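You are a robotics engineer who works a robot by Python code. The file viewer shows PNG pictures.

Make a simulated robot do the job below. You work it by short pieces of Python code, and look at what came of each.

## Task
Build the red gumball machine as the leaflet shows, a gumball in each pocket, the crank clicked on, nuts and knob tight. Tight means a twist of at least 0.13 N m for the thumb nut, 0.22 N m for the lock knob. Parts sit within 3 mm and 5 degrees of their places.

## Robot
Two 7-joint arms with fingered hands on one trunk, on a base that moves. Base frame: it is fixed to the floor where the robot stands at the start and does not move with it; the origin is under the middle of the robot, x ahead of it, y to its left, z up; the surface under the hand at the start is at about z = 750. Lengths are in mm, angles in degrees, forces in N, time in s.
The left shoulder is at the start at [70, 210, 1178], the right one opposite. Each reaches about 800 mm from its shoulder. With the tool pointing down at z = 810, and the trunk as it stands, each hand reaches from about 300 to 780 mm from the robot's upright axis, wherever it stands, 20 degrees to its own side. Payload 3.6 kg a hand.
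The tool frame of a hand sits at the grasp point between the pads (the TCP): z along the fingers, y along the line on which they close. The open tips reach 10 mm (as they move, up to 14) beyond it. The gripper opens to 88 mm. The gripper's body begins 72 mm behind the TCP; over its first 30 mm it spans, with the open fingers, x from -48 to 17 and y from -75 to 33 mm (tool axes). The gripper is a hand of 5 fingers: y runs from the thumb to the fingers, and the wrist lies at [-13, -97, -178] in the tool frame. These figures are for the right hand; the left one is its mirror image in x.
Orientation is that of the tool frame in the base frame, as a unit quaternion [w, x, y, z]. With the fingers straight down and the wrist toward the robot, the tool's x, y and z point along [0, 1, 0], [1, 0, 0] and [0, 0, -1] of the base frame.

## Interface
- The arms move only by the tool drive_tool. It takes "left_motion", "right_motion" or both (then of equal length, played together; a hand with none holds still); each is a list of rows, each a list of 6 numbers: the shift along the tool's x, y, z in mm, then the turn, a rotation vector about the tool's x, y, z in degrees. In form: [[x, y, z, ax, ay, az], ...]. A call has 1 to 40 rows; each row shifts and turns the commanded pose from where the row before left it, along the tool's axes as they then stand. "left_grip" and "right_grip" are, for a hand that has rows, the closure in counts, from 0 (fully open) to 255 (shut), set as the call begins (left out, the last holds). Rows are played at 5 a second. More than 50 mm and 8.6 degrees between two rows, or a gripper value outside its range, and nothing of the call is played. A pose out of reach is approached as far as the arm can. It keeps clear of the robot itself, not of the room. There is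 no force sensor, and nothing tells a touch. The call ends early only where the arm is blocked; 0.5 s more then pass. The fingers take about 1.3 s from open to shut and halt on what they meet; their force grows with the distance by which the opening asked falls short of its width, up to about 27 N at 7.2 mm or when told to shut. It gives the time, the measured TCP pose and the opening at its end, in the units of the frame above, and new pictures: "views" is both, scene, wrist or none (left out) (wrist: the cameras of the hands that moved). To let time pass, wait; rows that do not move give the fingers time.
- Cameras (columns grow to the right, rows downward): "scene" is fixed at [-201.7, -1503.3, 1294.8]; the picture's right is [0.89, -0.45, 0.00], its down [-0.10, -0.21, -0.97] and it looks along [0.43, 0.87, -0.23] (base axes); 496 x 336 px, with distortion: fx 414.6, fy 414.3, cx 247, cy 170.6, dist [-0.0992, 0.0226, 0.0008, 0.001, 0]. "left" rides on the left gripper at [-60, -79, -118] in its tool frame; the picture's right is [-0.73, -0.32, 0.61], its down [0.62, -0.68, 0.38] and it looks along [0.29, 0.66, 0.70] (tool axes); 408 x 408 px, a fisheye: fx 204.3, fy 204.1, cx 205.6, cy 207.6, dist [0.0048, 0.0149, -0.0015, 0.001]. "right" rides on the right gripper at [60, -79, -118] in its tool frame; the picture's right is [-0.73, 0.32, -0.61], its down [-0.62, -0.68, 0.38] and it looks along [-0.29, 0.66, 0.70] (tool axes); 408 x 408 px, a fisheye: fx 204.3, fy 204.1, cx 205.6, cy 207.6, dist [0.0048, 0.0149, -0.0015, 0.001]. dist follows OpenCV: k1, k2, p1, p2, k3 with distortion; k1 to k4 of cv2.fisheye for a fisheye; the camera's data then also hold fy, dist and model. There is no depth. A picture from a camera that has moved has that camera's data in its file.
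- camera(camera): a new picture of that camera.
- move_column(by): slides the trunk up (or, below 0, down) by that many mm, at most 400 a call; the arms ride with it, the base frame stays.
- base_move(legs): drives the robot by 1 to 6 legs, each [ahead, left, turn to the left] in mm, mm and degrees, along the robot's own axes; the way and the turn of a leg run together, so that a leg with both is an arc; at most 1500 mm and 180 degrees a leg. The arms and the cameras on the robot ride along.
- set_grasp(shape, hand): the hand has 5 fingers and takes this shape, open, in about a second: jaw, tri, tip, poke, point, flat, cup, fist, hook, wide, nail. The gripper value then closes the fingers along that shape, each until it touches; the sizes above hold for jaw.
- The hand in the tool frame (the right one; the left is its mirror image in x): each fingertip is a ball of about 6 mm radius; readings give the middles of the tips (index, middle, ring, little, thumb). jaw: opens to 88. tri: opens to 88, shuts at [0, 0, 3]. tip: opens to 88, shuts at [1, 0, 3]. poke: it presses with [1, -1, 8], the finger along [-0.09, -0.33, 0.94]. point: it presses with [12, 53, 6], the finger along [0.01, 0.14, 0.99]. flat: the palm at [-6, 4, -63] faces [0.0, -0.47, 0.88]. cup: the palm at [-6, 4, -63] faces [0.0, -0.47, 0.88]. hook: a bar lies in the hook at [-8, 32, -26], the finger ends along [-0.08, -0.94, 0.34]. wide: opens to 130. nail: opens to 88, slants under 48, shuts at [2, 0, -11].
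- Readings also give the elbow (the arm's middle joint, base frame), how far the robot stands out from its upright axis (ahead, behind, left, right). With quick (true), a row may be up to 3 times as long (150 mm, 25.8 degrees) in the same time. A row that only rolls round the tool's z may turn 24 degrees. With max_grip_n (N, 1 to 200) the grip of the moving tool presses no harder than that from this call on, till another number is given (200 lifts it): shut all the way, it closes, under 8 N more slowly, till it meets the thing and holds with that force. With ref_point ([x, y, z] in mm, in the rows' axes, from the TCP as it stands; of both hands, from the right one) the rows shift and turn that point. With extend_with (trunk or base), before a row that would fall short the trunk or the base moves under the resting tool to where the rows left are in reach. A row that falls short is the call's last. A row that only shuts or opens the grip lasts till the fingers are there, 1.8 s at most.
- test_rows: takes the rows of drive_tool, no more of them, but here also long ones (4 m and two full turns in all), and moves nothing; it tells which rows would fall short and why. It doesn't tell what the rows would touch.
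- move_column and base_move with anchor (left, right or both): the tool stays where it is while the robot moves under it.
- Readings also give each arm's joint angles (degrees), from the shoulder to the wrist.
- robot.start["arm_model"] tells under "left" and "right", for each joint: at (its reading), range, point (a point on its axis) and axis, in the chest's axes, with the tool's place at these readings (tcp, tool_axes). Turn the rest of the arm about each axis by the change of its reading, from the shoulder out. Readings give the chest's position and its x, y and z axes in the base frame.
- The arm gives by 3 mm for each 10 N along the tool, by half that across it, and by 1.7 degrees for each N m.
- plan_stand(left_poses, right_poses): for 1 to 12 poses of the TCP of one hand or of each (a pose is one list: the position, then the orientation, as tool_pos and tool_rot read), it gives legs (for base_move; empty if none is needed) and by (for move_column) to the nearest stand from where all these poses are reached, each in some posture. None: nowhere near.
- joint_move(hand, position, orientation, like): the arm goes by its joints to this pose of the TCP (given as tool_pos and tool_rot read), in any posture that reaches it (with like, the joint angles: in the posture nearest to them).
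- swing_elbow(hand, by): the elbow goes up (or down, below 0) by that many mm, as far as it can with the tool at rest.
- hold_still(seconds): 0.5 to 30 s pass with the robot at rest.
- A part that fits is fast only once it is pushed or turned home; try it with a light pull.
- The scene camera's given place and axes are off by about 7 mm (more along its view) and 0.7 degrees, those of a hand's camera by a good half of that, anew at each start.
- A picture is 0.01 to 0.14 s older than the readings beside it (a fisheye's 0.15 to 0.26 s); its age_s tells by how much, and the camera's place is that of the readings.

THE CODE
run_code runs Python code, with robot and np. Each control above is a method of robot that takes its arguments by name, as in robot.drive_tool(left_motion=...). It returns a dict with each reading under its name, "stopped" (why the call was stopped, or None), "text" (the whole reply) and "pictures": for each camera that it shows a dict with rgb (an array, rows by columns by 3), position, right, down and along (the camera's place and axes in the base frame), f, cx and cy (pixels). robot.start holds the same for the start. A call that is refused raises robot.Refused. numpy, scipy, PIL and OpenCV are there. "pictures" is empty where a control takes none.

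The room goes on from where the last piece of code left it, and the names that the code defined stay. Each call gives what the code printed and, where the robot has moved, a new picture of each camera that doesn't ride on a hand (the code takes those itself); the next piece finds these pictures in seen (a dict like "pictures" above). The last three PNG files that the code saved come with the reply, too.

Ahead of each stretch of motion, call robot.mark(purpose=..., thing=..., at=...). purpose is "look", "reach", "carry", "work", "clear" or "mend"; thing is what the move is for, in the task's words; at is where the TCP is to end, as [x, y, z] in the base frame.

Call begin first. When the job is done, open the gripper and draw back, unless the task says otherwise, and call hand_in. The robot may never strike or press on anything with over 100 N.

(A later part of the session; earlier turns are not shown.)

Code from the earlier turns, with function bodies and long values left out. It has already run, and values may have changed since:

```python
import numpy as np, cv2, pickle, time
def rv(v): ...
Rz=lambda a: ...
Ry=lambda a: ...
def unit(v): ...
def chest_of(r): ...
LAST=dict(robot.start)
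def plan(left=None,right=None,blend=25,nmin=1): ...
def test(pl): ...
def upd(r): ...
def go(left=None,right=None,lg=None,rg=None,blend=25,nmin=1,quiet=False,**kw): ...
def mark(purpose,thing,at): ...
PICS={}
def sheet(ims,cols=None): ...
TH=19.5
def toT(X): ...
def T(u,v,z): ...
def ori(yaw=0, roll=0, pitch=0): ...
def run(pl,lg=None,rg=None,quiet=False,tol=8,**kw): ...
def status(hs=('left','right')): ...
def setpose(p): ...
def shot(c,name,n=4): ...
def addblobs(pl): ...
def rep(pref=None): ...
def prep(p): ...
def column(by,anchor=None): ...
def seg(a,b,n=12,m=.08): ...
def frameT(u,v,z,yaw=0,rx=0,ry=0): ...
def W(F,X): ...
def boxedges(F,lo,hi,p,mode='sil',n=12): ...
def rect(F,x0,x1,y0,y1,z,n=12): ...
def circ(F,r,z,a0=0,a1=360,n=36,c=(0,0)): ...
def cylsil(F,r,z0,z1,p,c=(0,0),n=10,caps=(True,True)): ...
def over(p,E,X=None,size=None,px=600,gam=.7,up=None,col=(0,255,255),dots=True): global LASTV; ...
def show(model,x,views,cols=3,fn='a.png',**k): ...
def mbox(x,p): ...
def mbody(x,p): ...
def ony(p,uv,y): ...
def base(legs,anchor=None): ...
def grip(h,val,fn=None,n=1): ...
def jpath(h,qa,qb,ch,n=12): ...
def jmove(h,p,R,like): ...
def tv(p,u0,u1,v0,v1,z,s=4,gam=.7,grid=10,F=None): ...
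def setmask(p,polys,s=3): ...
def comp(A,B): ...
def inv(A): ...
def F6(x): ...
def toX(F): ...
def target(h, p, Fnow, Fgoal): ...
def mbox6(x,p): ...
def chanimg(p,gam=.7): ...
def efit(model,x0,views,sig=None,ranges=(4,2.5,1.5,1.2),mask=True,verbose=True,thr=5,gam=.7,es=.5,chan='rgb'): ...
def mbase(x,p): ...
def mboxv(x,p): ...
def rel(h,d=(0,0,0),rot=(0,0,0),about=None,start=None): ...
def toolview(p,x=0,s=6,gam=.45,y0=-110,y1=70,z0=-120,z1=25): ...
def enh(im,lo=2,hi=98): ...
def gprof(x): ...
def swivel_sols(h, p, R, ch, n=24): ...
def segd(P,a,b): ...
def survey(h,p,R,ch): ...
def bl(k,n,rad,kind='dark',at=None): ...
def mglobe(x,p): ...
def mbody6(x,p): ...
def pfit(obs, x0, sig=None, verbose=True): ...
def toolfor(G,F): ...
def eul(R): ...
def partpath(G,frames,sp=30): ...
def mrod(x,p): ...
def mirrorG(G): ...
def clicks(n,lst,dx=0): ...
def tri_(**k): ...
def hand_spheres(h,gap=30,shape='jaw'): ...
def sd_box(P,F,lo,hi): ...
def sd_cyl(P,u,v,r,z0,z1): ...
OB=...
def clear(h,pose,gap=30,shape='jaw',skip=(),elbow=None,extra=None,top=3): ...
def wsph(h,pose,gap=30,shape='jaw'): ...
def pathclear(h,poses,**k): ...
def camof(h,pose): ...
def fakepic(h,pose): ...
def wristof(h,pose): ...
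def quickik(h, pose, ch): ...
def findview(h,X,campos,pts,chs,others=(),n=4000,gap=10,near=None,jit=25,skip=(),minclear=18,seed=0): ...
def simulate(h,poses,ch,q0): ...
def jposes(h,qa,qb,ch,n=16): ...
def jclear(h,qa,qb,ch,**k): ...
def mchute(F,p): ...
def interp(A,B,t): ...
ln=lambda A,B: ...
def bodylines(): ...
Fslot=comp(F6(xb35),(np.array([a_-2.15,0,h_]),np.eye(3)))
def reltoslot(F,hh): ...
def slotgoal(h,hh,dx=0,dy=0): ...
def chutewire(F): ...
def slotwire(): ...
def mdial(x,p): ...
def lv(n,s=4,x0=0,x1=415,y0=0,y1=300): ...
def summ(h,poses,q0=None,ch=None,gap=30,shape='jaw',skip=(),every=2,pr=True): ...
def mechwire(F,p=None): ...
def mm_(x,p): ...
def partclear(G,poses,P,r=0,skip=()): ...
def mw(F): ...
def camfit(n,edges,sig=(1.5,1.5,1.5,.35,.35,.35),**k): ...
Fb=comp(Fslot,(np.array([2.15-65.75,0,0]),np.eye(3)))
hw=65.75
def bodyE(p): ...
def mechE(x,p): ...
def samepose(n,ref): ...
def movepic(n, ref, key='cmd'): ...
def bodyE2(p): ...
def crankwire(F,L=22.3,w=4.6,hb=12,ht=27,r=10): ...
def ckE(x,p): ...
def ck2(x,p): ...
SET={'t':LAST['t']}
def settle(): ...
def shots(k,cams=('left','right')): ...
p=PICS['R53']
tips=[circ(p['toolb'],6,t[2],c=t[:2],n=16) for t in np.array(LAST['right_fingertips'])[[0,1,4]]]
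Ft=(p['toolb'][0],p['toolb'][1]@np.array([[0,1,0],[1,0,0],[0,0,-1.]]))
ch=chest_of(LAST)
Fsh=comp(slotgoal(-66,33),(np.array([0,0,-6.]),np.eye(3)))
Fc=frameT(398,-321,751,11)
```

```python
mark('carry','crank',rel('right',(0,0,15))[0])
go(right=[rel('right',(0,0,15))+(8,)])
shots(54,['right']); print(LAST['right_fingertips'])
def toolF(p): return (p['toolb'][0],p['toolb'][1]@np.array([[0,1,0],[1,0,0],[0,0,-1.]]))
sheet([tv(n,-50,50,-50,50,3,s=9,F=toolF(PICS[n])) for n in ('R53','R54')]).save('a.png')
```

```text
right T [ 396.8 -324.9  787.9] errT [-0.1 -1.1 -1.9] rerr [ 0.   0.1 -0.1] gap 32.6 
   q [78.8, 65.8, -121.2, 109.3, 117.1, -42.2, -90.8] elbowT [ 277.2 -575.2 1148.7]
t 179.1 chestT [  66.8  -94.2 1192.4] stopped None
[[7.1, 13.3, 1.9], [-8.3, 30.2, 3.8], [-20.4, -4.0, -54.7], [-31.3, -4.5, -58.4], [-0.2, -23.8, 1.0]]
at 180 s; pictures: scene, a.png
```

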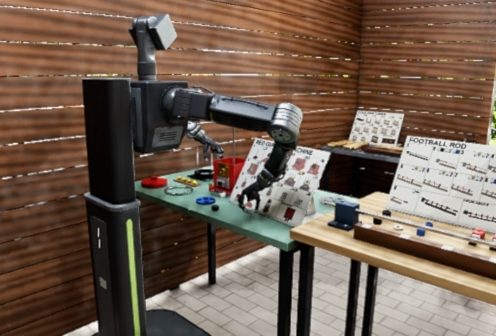

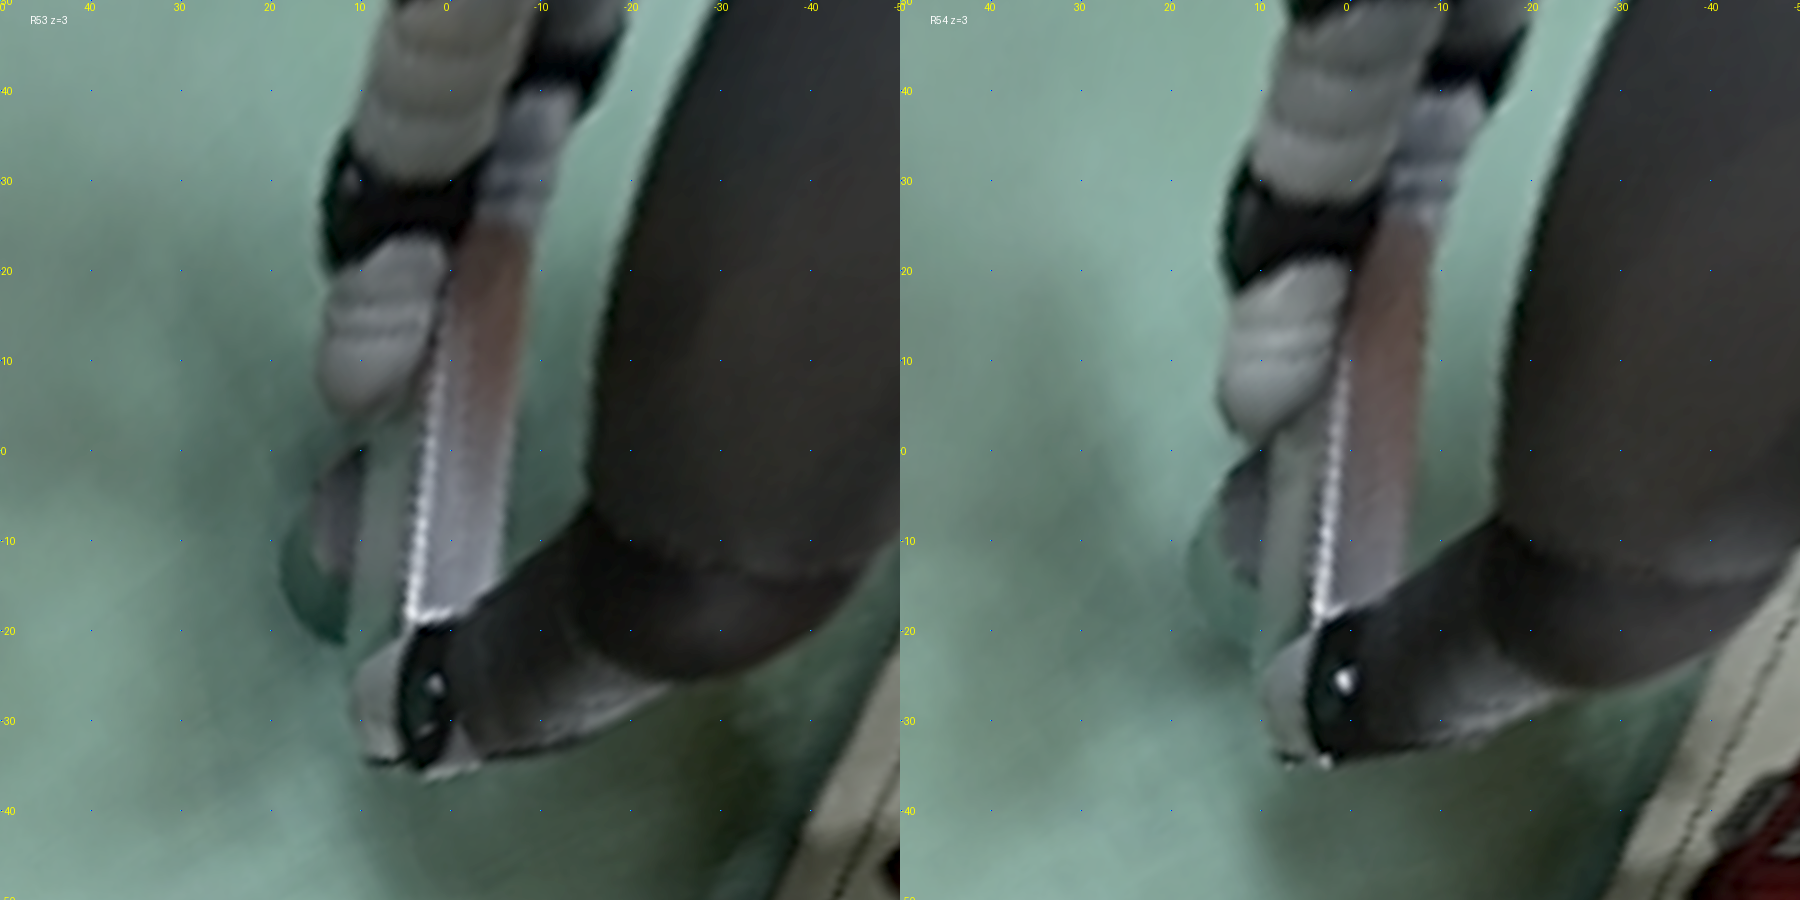

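```python
def mechE2(p):
    F=slotgoal(-66,33); L=lambda a,b,n=12:W(F,seg(a,b,n))
    return bodyE2(p)
camfit('R48',lambda p:bodyE2(p)+[W(Fb,seg((hw,38,0),(hw,hw,0),8))],ranges=(2.5,1.5,1.2),sig=(1.5,1.5,1.5,.25,.25,.25))
def shE(x,p):
    D=comp(Fslot,(np.array(x[:3]),Ry(90)))  # origin: shaft tip, z front
    E=cylsil(D,x[3],-9,0,p,n=8,caps=(False,False))
    if p['cam']=='right': E+=[circ(D,x[3]-.3,0,n=10,a0=180,a1=359),circ(D,x[4],-10,n=30,a0=-20,a1=200)]
    else: E+=[circ(D,x[3]-.3,0,n=8,a0=20,a1=160)]
    return E
x=efit(shE,[23.6,0,-39,4,19.5],['R48','L48'],sig=[2,2,2,.3,1],ranges=(2.5,1.5,1.2))
sheet([over(n,shE(x,PICS[n]),X=W(Fslot,x[:3]),px=900,size=70,gam=.6) for n in ('L48','R48')]).save('a.png')
```

```text
x [ 1.5  1.8  0.2  0.2 -0.2 -0. ] 
 sd [0.7 0.2 0.5 0.1 0.2 0.2] 
 {'R48': (50, 0.09)}
x [ 25.2  -0.5 -40.5   3.7  19.3] 
 sd [0.2 0.2 0.1 0.1 0.2] 
 {'R48': (43, 0.26), 'L48': (24, 0.14)}
at 180 s; pictures: a.png
```

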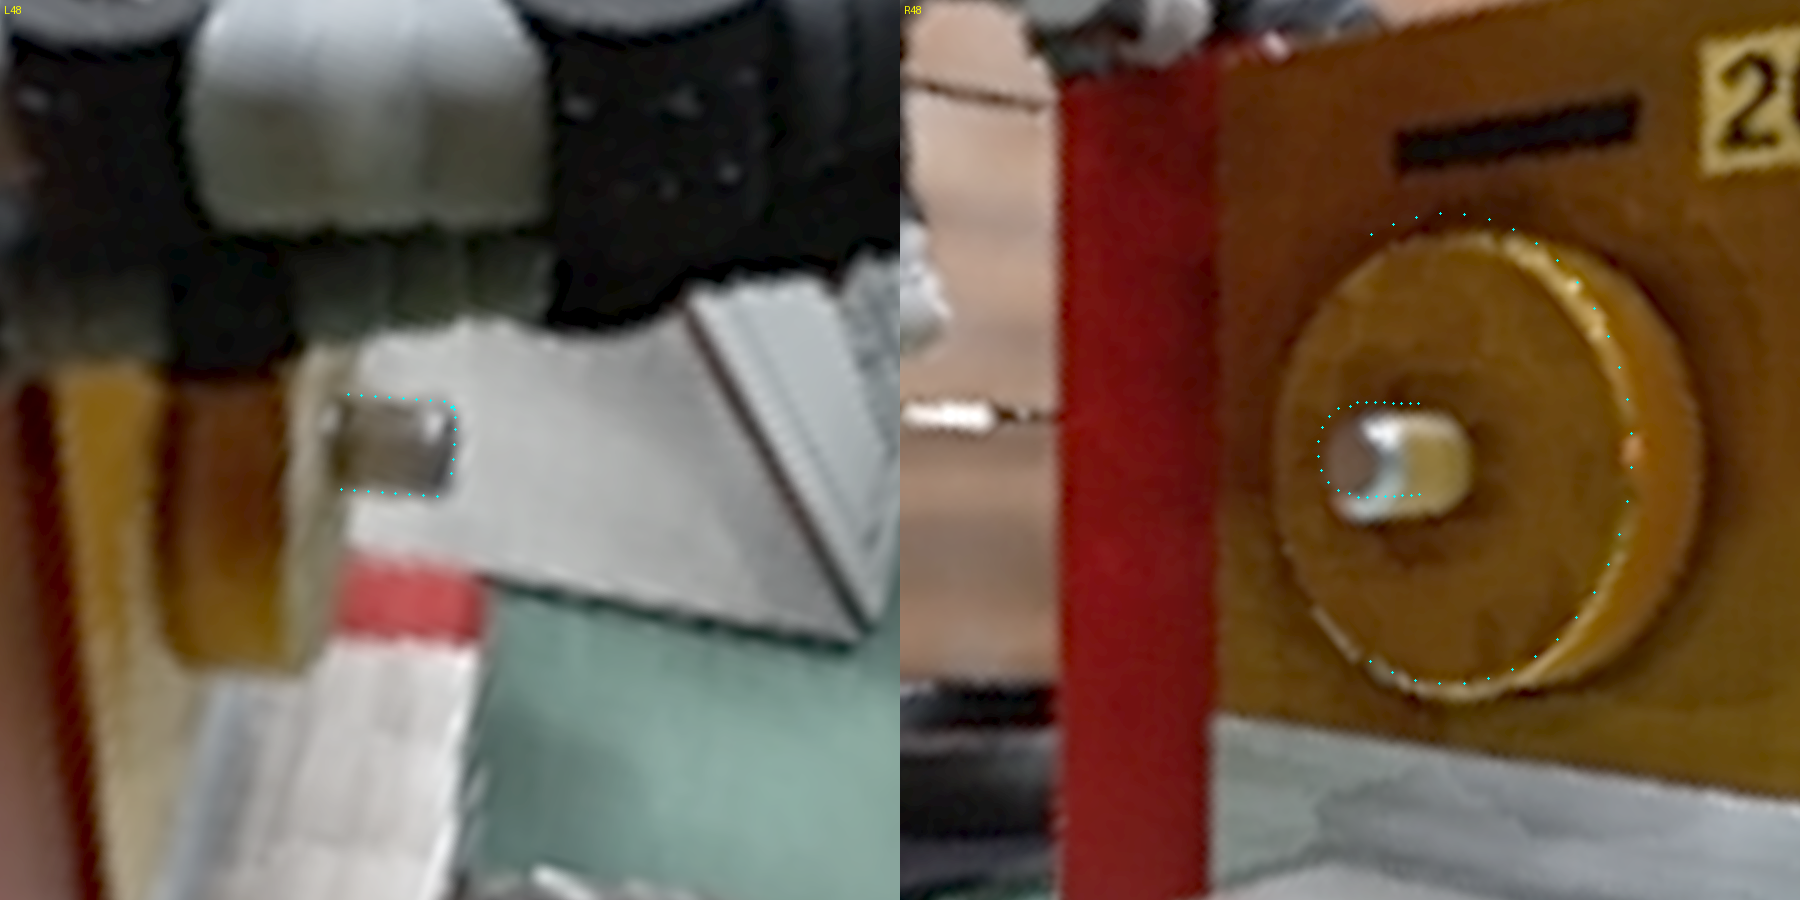

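```python
yc=unit(np.array([-0.105,0.994,0])); zc=np.array([0,0,-1.]); Gc=(np.array([-3.2,3,23.4]),np.stack([np.cross(yc,zc),yc,zc],1))
zf=np.array([1.,0,0]); yf=np.array([0,-1.,0])
SH=np.array([24.5,0,-41.2])
def crgoal(d,dy=0,dz=0): return comp(Fslot,(SH+[d,dy,dz],np.stack([np.cross(yf,zf),yf,zf],1)))
OB.pop('crank',None)
tc=toolfor(Gc,crgoal(12)); print(toT(tc[0]),toT(tc[1].T))
a=rel('right',(3,15,22)); b=(T(440,-170,850),interp(a,tc,.42)[1]); c=(T(470,-45,872),interp(a,tc,.92)[1])
pl=plan(right=[a+(25,),b,c,tc+(20,)]); test(pl); S=summ('right',pl['right'],gap=45,shape='tri')
print(clear('right',toolfor(Gc,crgoal(-12)),45,'tri',top=5)); survey('right',*tc,ch)
```

```text
[498.  -17.2 855.4] [[ 0.  -0.1 -1. ]
 [-0.   1.  -0.1]
 [ 1.   0.   0. ]]
16 rows: every row is in reach
right fingertips at the last pose, as now bent (base frame): [[473.0, 162.0, 847.0], [468.0, 180.0, 860.0], [425.0, 128.0, 876.0], [421.0, 127.0, 886.0], [487.0, 128.0, 858.0]]
right
[[  80.8   65.4 -121.2  111.1  116.1  -42.9  -87.5    0.   280.6 -574.8 1152.8]
 [  85.    63.7 -123.7  121.1   98.8  -30.6  -71.3    0.2  290.6 -570.3 1161.8]
 [  81.    59.8 -120.5  128.6   55.8  -24.7  -34.5    0.   306.2 -558.7 1149.6]
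 [  64.4   55.3 -105.4  132.5   21.6  -34.7  -14.1    0.1  309.7 -542.3 1099.3]
 [  51.8   48.7  -98.5  132.3   -3.3  -43.5   -7.5    0.   308.3 -517.3 1049.8]
 [  42.7   40.6  -95.8  128.   -24.5  -49.    -5.7    0.   303.3 -483.5 1004.9]
 [  36.3   32.1  -94.6  119.7  -44.6  -51.2   -3.7    0.   295.7 -444.2  968.6]
 [  34.1   25.2  -93.5  107.7  -57.5  -49.     2.3    0.   295.9 -410.   951. ]
 [  33.9   23.6  -93.3  104.6  -60.4  -48.6    4.3    0.   296.6 -401.8  948.1]]
[((19, 15), 'knob'), ((26, 15), 'chute'), ((27, 15), 'mech'), ((31, 15), 'table'), ((31, 15), 'wheel')]
[(3, 'mech'), (7, 'chute'), (23, 'knob'), (23, 'wheel'), (24, 'body')]
dist 412 wrist [ 324. -119.  878.]
  ph 75 [  69.    8. -135.  105.  -43.  -80.   31.] elbow [ 414. -328. 1063.] margin 1 j6 leaf 201 rod 316
  ph 90 [  60.   15. -124.  105.  -49.  -71.   22.] elbow [ 388. -363. 1027.] margin 10 j6 leaf 202 rod 316
  ph 105 [  49.   21. -111.  105.  -55.  -61.   14.] elbow [ 352. -388.  990.] margin 20 j6 leaf 202 rod 316
  ph 120 [ 37.  23. -97. 105. -59. -51.   6.] elbow [ 308. -401.  956.] margin 30 j6 leaf 202 rod 316
  ph 135 [ 24.  23. -82. 105. -63. -41.  -2.] elbow [ 259. -401.  927.] margin 39 j4 leaf 202 rod 316
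  ph 150 [ 12.  20. -68. 105. -64. -30. -11.] elbow [ 209. -387.  904.] margin 39 j4 leaf 202 rod 316
  ph 165 [  2.  15. -56. 105. -60. -19. -26.] elbow [ 160. -361.  890.] margin 38 j2 leaf 202 rod 316
  ph 180 [ -7.   7. -44. 105. -36. -10. -59.] elbow [ 116. -325.  885.] margin 30 j2 leaf 202 rod 316
at 180 s; pictures: scene
```

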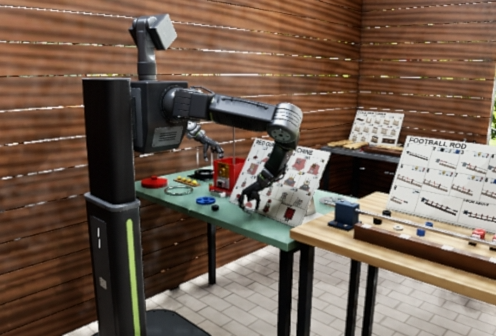

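```python
mark('carry','crank',tc[0])
run(pl); shots(55); samepose('L55','L44'); print(LAST['right_fingertips'])
Fh=comp(PICS['R55']['toolb'],Gc)
def shaftwire(): 
    D=crgoal(0); return [circ(D,4,0,n=12),circ(D,4,-10,n=12),circ(D,19.5,-10)]
sheet([over(n,crankwire(Fh,22.7,4.7,11,26,10)+shaftwire(),X=crgoal(8)[0],px=900,size=90,gam=.6) for n in ('L55','R55')]).save('a.png')
```

```text
right T [499.6 -17.3 854.8] errT [ 1.6 -0.1 -0.6] rerr [ 0.   0.1 -0. ] gap 32.1 
   q [30.7, 24.1, -89.8, 104.9, -61.5, -45.9, 2.7] elbowT [ 284.6 -405.   941.2]
t 184.3 chestT [  67.5  -92.4 1194. ] stopped None
[[5.9, 8.5, 1.1], [-5.7, 31.3, 2.5], [-20.4, -4.0, -54.7], [-30.4, -4.2, -59.0], [-1.2, -22.6, 1.7]]
at 185 s; pictures: scene, a.png
```

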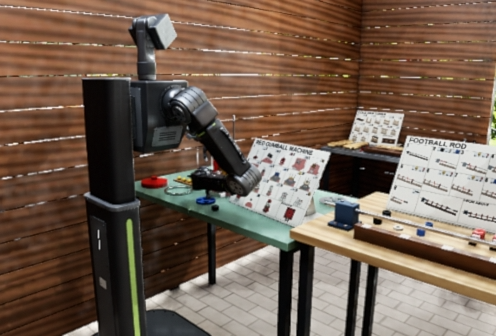

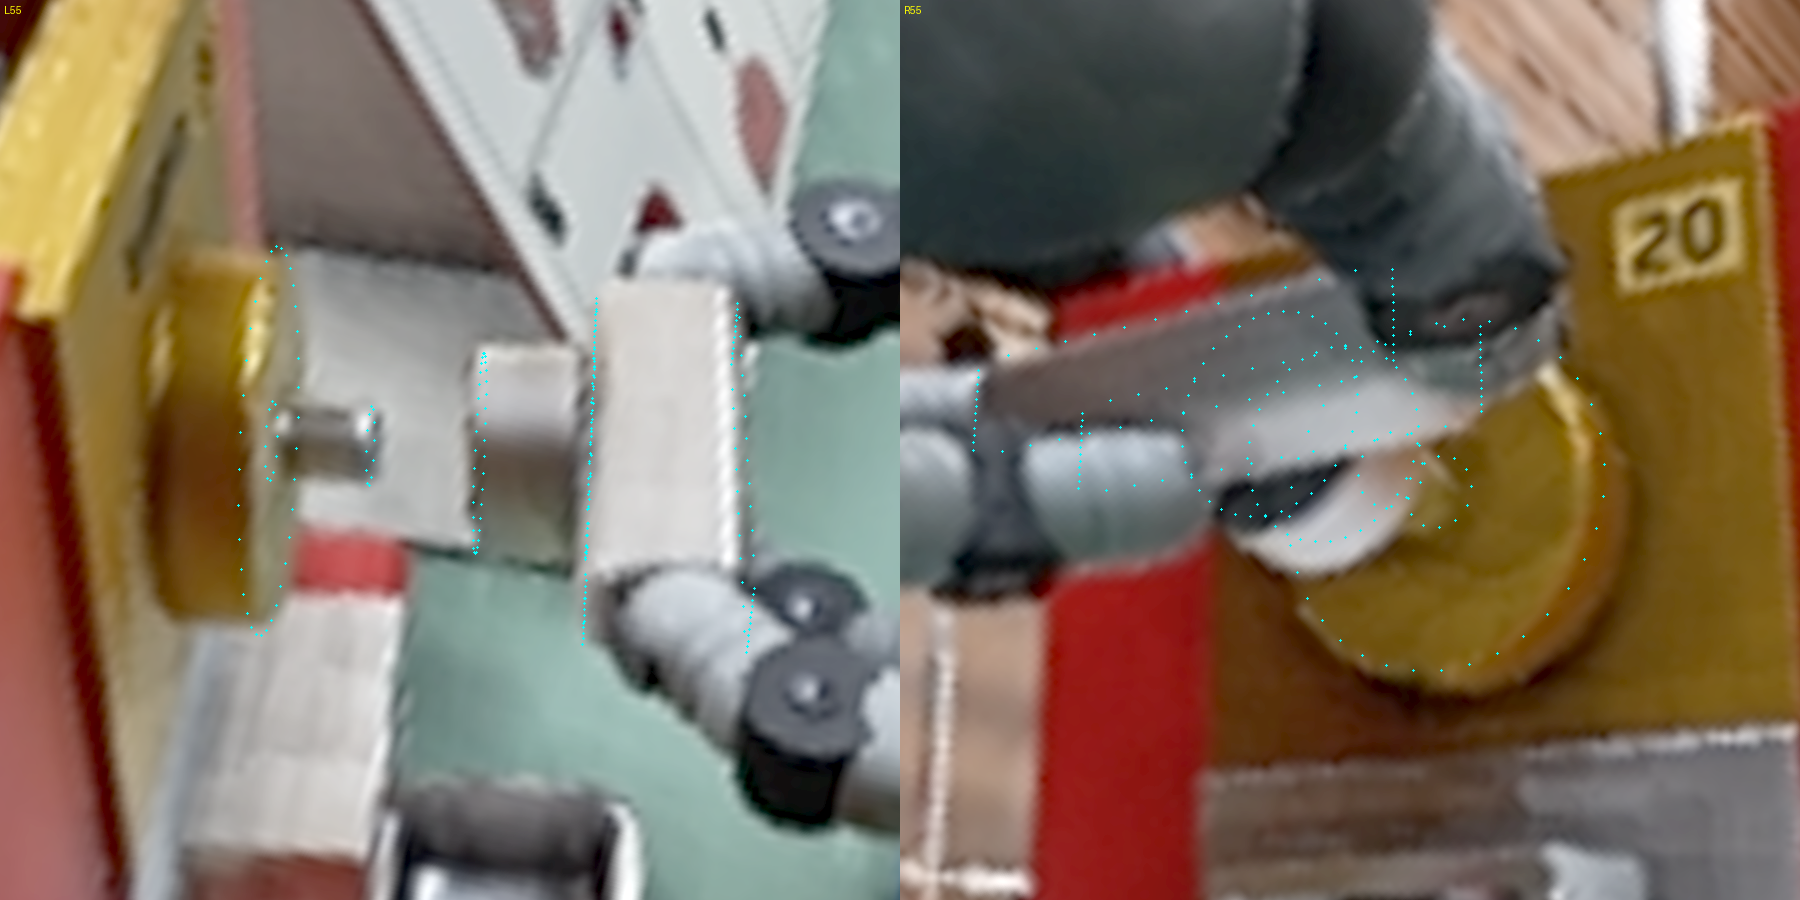

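```python
setpose(PICS['L55'])
def frontE(p):
    L=lambda a,b,n=12:W(Fb,seg(a,b,n)); D=crgoal(0); P=slotgoal(-66.5,33); Lp=lambda a,b,n=12:W(P,seg(a,b,n))
    if p['cam']=='left': return bodyE(p)[:3]+bodyE(p)[4:6]+bodyE(p)[8:]+cylsil(D,4,-9,0,p,n=8,caps=(False,False))
    return [L((hw,hw,0),(hw,hw,-100),16),L((hw,38,0),(hw,hw,0)),Lp((5.6,-36,-33),(5.6,36,-33),20),Lp((5.6,36,-33),(5.6,36,33)),Lp((5.6,-36,-33),(5.6,-36,-12),6),L((hw,-hw,-50),(hw,-hw,-120)),L((hw,hw,0),(-hw,hw,0))]
sheet([over(n,frontE(PICS[n])+shaftwire(),X=crgoal(-10)[0],px=900,size=s,gam=.6) for n,s in (('L55',220),('R55',220))]).save('a.png')
```

```text
at 185 s; pictures: a.png
```

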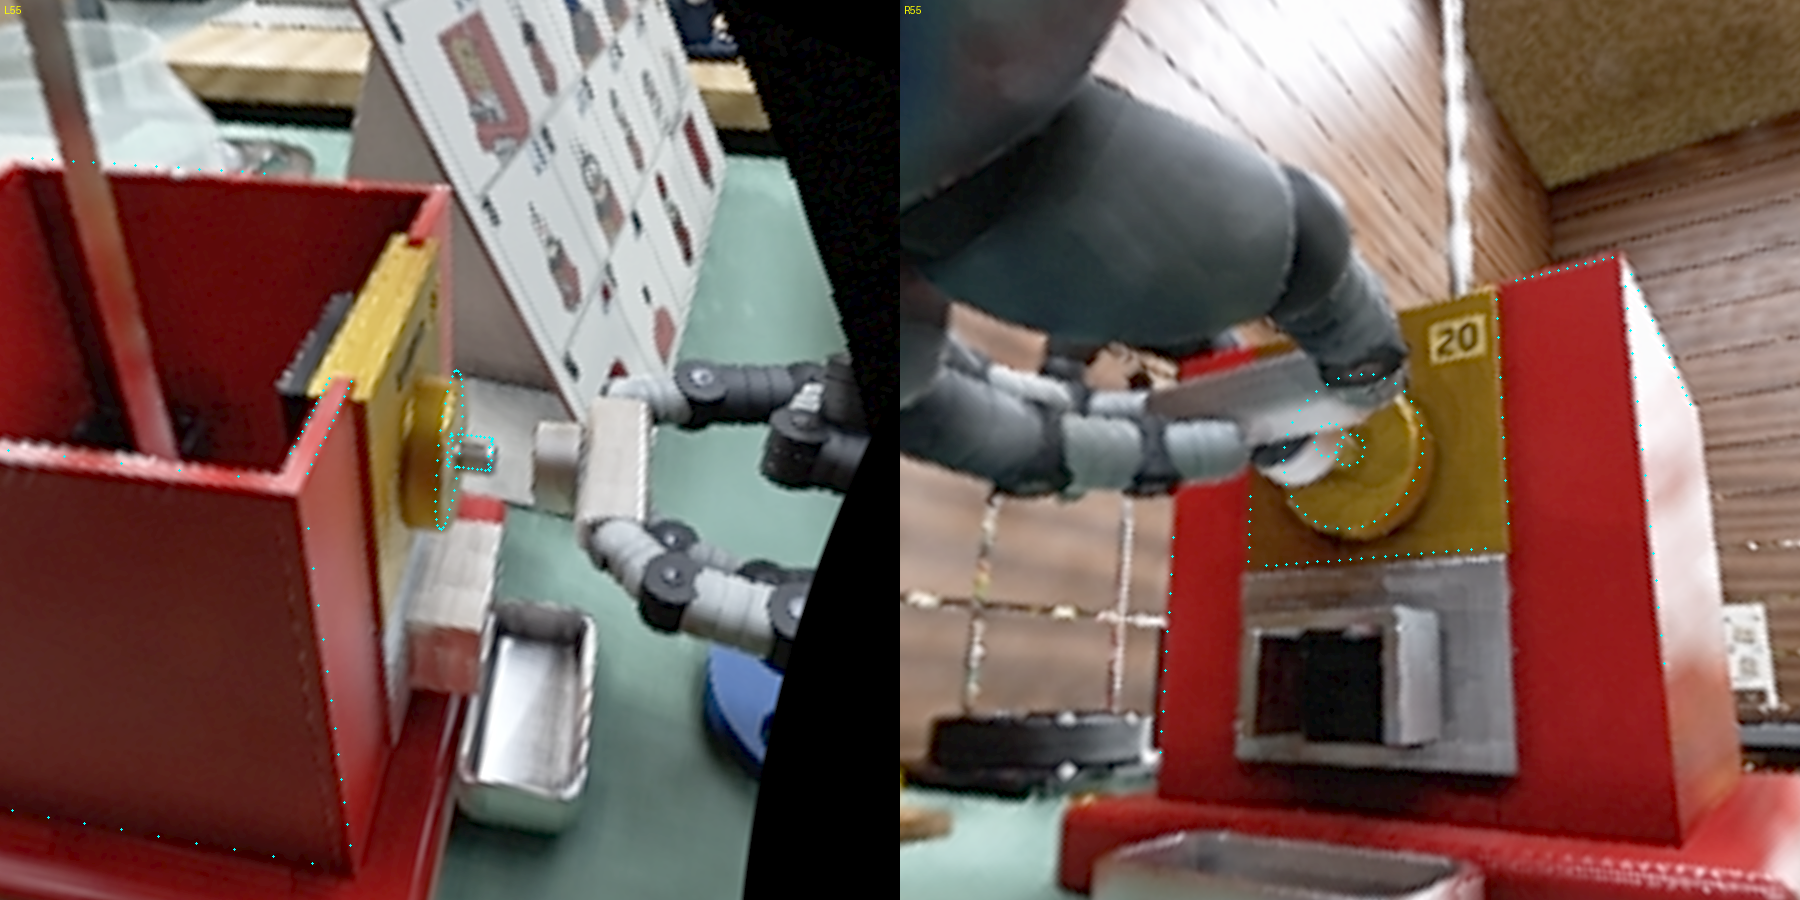

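```python
def dialE(x,p):
    D=crgoal(*x[:3]); r=x[3]
    if p['cam']=='left': return cylsil(D,4,-9,-1,p,n=8,caps=(False,False))+cylsil(D,r,-17.5,-11.5,p,n=8,caps=(False,False))+[circ(D,3.7,0,n=8,a0=200,a1=340)]
    return cylsil(D,r,-18.5,-11,p,n=4,caps=(False,False))[:0]+[circ(D,r,-18.5,n=24,a0=AA[0],a1=AA[1]),circ(D,r,-11,n=14,a0=AA[2],a1=AA[3])]
D=crgoal(0); print(toT(D[1].T))
AA=[190,330,140,175]
sheet([over(n,dialE([0,0,-.5,19.3],PICS[n]),X=crgoal(0)[0],px=900,size=70,gam=.6) for n in ('L55','R55')]).save('a.png')
```

```text
[[-0. -0.  1.]
 [-0.  1.  0.]
 [-1. -0. -0.]]
at 185 s; pictures: a.png
```

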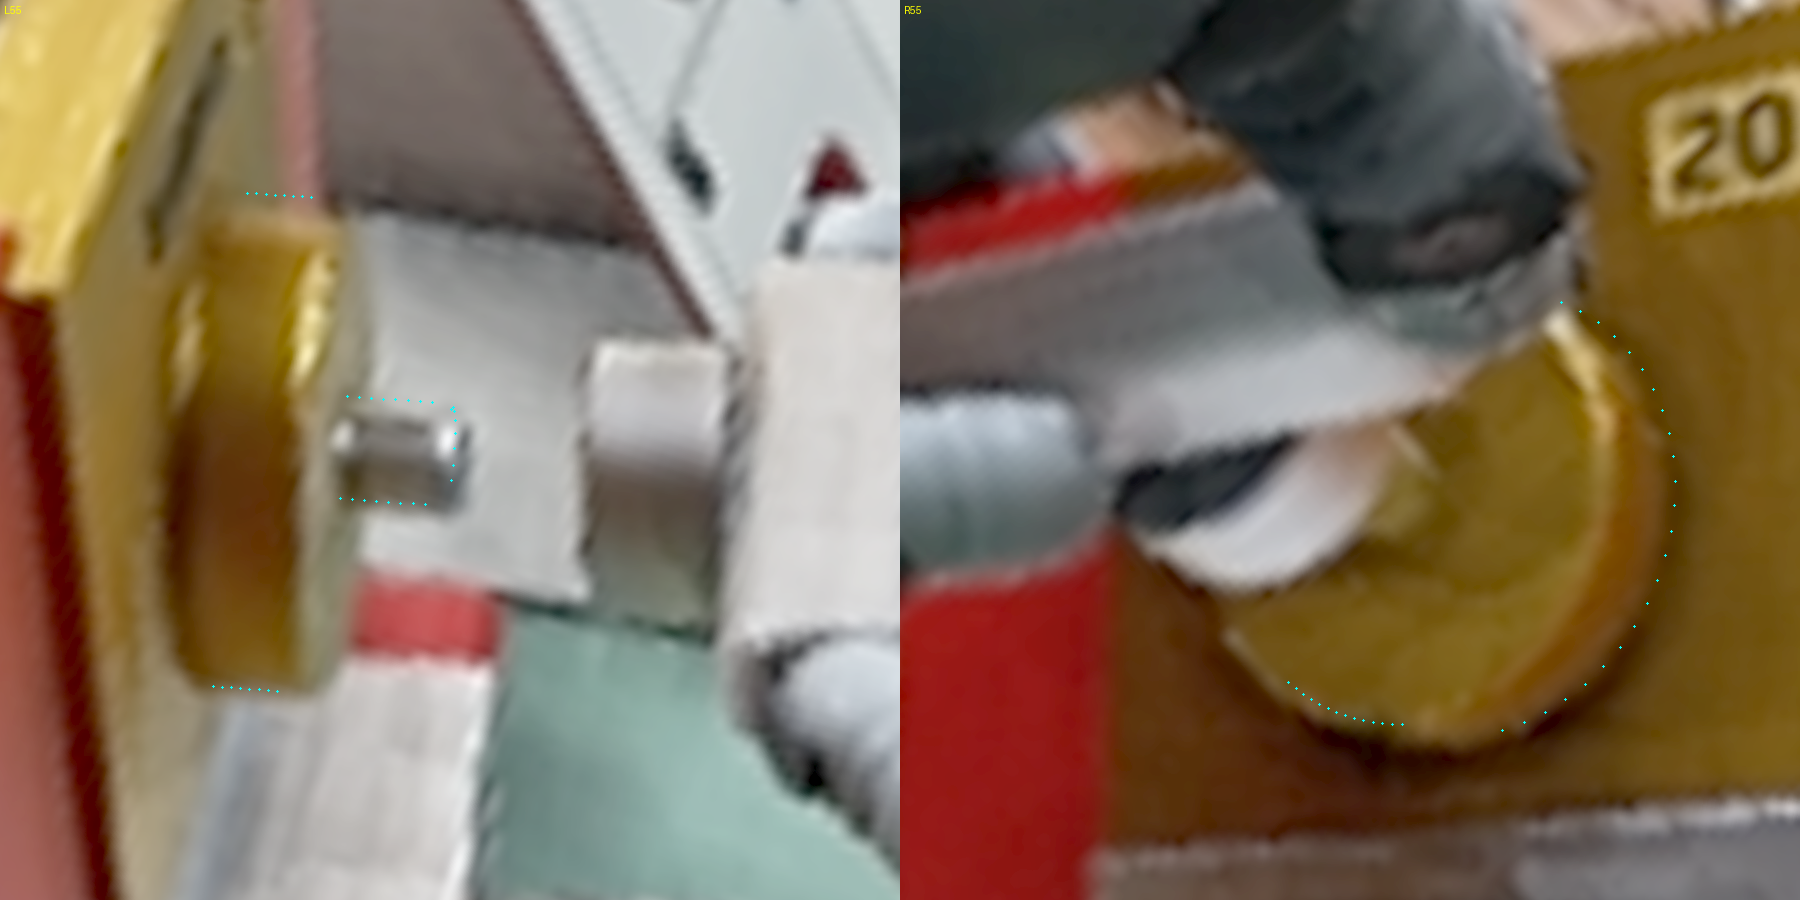

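```python
def dialE(x,p):
    D=crgoal(*x[:3]); r=x[3]
    if p['cam']=='left': return cylsil(D,4,-9,-1,p,n=8,caps=(False,False))+cylsil(D,r,-17,-11.5,p,n=8,caps=(False,False))+[circ(D,3.7,0,n=8,a0=200,a1=340)]
    return [circ(D,r,x[4],n=24,a0=195,a1=315),circ(D,r,-10.8,n=14,a0=125,a1=175)]
xd=efit(dialE,[1,-.8,-2,18.8,-18],['L55','R55'],sig=[2,2,2,1,1],ranges=(2,1.5,1.2))
def crF(x): return comp(crgoal(*x[:3]),(np.zeros(3),rv(x[3:6])))
def crE(x,p):
    F=crF(x); r=x[6]; L=lambda a,b,n=10:W(F,seg(a,b,n)); w=4.8; ht=26; hb=11; Ln=22.8
    if p['cam']=='left': return cylsil(F,r,0,hb,p,n=8,caps=(False,False))+[circ(F,r,0,-20,110,12),L((w,-Ln,hb),(w,-12,hb),5),L((w,14,hb),(w,Ln,hb),4),L((w,-Ln,hb),(w,-Ln,ht)),L((w,-12,ht),(w,12,ht))]
    return [circ(F,r,0,165,255,14),L((-w,-Ln+4,hb),(-w,-9,hb),6),L((w,-12,ht),(w,Ln,ht),14),cylsil(F,r,1,hb,p,n=6,caps=(False,False))[SS]]
SS=0
x0=[12,0,-3,0,0,0,10]
sheet([over(n,dialE(xd,PICS[n])+crE(x0,PICS[n]),X=crgoal(10)[0],px=900,size=75,gam=.6) for n in ('L55','R55')]).save('a.png')
```

```text
x [  1.3  -0.4  -1.5  19.1 -18.4] 
 sd [0.2 0.3 0.3 0.2 0.8] 
 {'L55': (40, 0.28), 'R55': (33, 0.13)}
at 185 s; pictures: a.png
```

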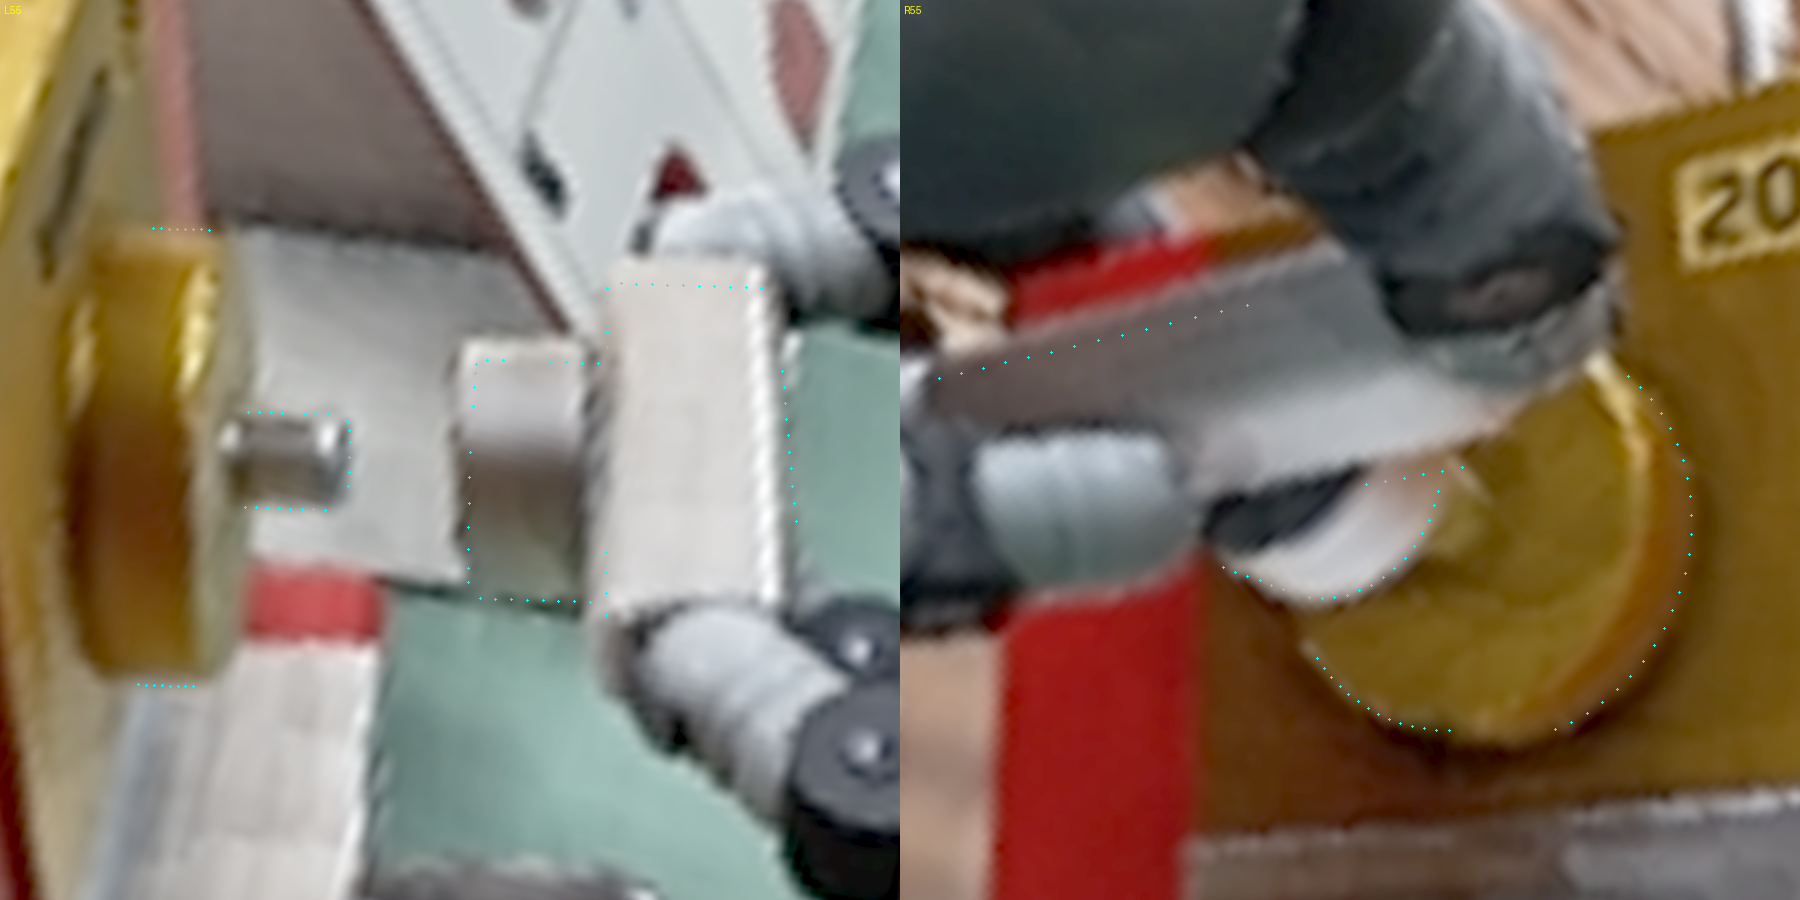

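```python
def crE(x,p):
    F=crF(x); r=x[6]; L=lambda a,b,n=10:W(F,seg(a,b,n)); w=x[7]; ht=x[8]; hb=x[9]; Ln=22.8
    if p['cam']=='left': return cylsil(F,r,0,hb-1,p,n=8,caps=(False,False))+[circ(F,r,0,-20,110,12),L((w,-Ln,hb),(w,-14,hb),5),L((w,-Ln,hb),(w,-Ln,ht)),L((w,-10,ht),(w,14,ht)),L((w,Ln,hb),(w,Ln,hb+5),4)]
    return [circ(F,r,0,165,255,14),L((-w,-Ln+4,hb),(-w,-11,hb),6),L((w,-14,ht),(w,Ln-4,ht),14),cylsil(F,r,1,hb,p,n=6,caps=(False,False))[0]]
xc=efit(crE,[11,0.5,-1.8,0,0,0,10.5,5,26,11.5],['L55','R55'],sig=[2,2,2,4,4,4,.5,.5,1,1],ranges=(2,1.5,1.2))
print('hub relative to shaft tip',xc[:3]-xd[:3],'rot',xc[3:6])
sheet([over(n,dialE(xd,PICS[n])+crE(xc,PICS[n]),X=crgoal(10)[0],px=900,size=75,gam=.6) for n in ('L55','R55')]).save('a.png')
```

```text
x [11.3 -0.8 -1.8 -1.   2.5  2.7 11.3  5.5 25.3 11.9] 
 sd [0.3 0.3 0.3 1.1 1.6 0.7 0.1 0.3 0.2 0.5] 
 {'L55': (57, 0.15), 'R55': (8, 0.08)}
hub relative to shaft tip [10.  -0.5 -0.3] rot [-1.   2.5  2.7]
at 185 s; pictures: a.png
```

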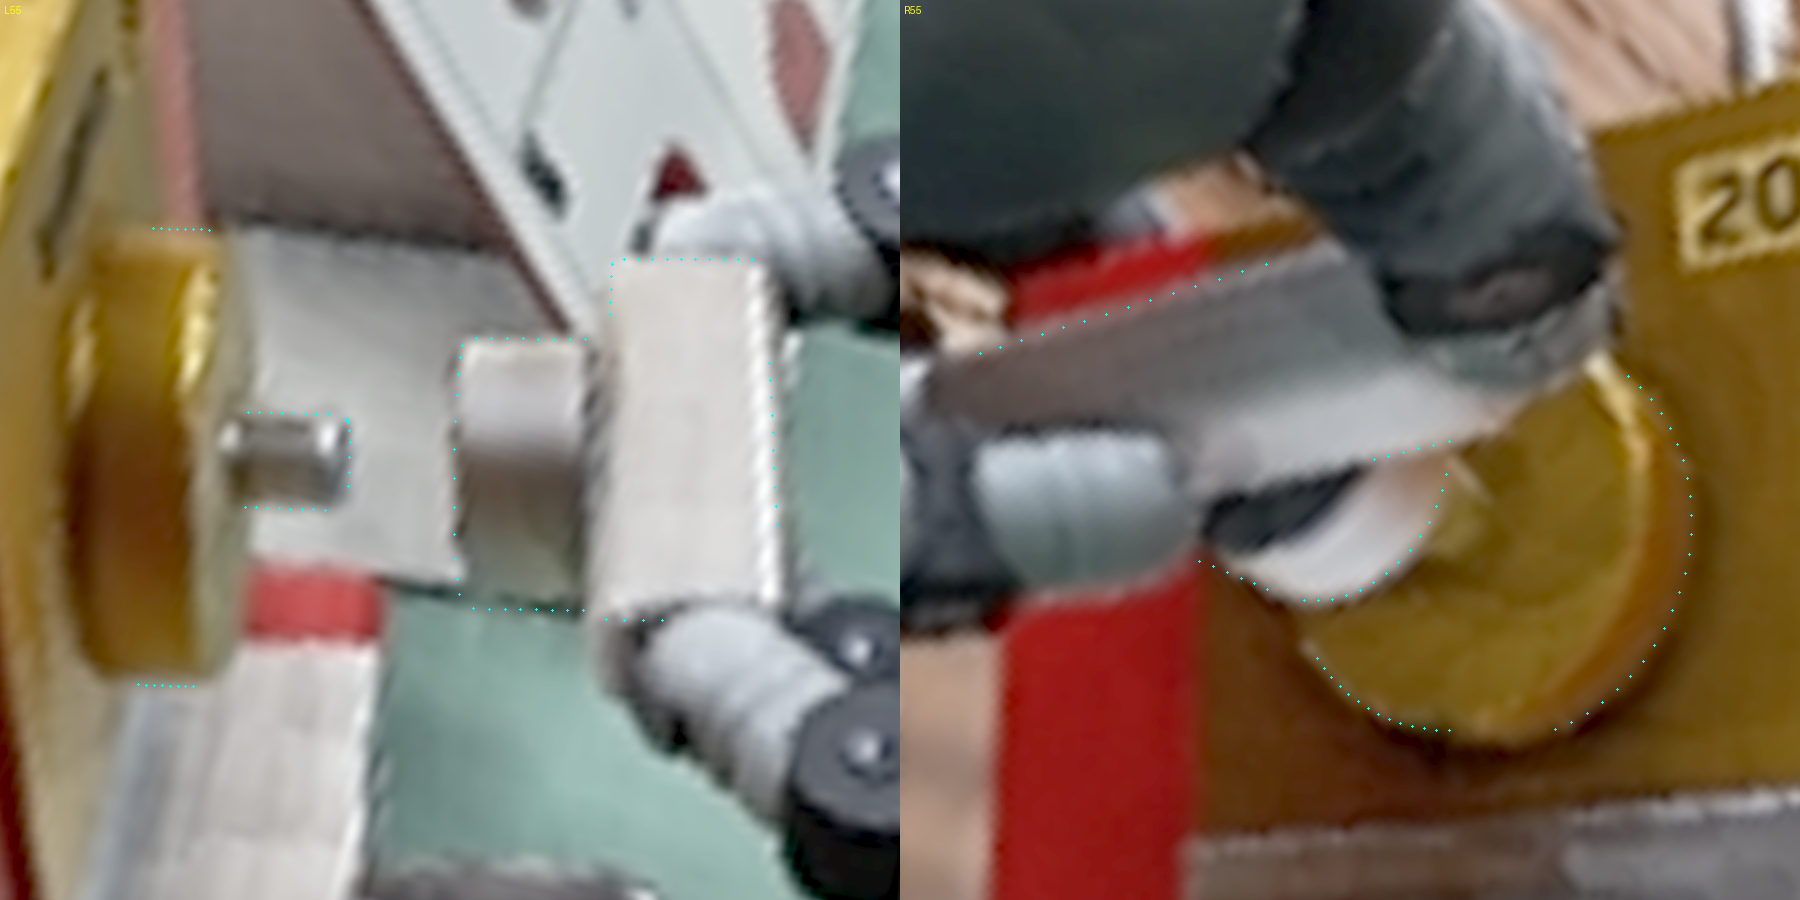

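```python
xc=efit(crE,xc,['L55','R55'],sig=[2,2,2,3,3,3,.5,.5,1,1],ranges=(1.5,1.2),mask=False)
print('hub relative to shaft tip',xc[:3]-xd[:3],'rot',xc[3:6])
x2=np.array(xc); x2[6]=10.6
x2=efit(crE,x2,['L55','R55'],sig=[2,2,2,3,3,3,.01,.5,1,1],ranges=(1.5,1.2),mask=False)
print('hub relative to shaft tip',x2[:3]-xd[:3],'rot',x2[3:6])
sheet([over(n,dialE(xd,PICS[n])+crE(xc,PICS[n]),X=crgoal(10)[0],px=900,size=75,gam=.6) for n in ('L55','R55')]).save('a.png')
```

```text
x [11.5 -0.6 -2.1 -1.2  5.1  1.  11.3  5.6 25.4 11.9] 
 sd [0.2 0.3 0.2 0.8 0.9 0.5 0.1 0.2 0.2 0.5] 
 {'L55': (57, 0.17), 'R55': (40, 0.21)}
hub relative to shaft tip [10.2 -0.2 -0.6] rot [-1.2  5.1  1. ]
x [11.6  0.2 -2.8 -1.4  7.2  1.1 10.6  5.4 25.6 12. ] 
 sd [0.2 0.3 0.2 0.8 0.9 0.5 0.  0.2 0.2 0.5] 
 {'L55': (55, 0.21), 'R55': (40, 0.17)}
hub relative to shaft tip [10.3  0.6 -1.4] rot [-1.4  7.2  1.1]
at 185 s; pictures: a.png
```

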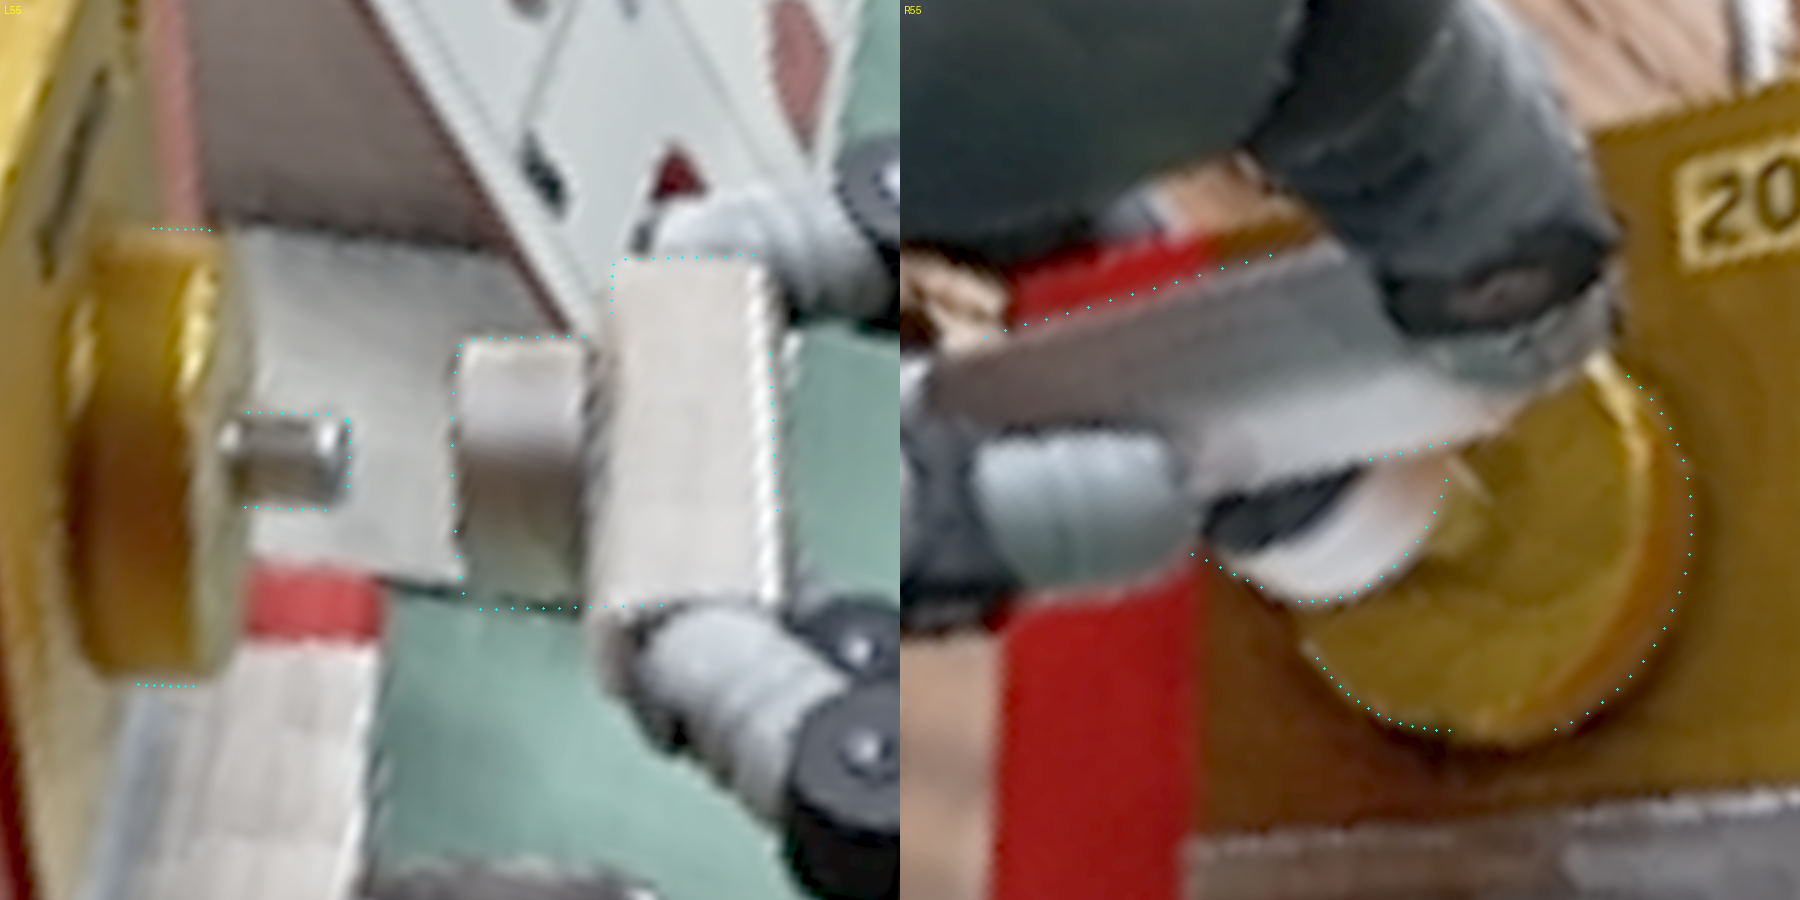

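```python
for n in ('R55',): setpose(PICS[n])
sheet([tv(n,-35,35,-30,30,3,s=10,F=toolF(PICS[n]),grid=5,gam=.6) for n in ('R53','R54','R55')],3).save('a.png')
```

```text
at 185 s; pictures: a.png
```

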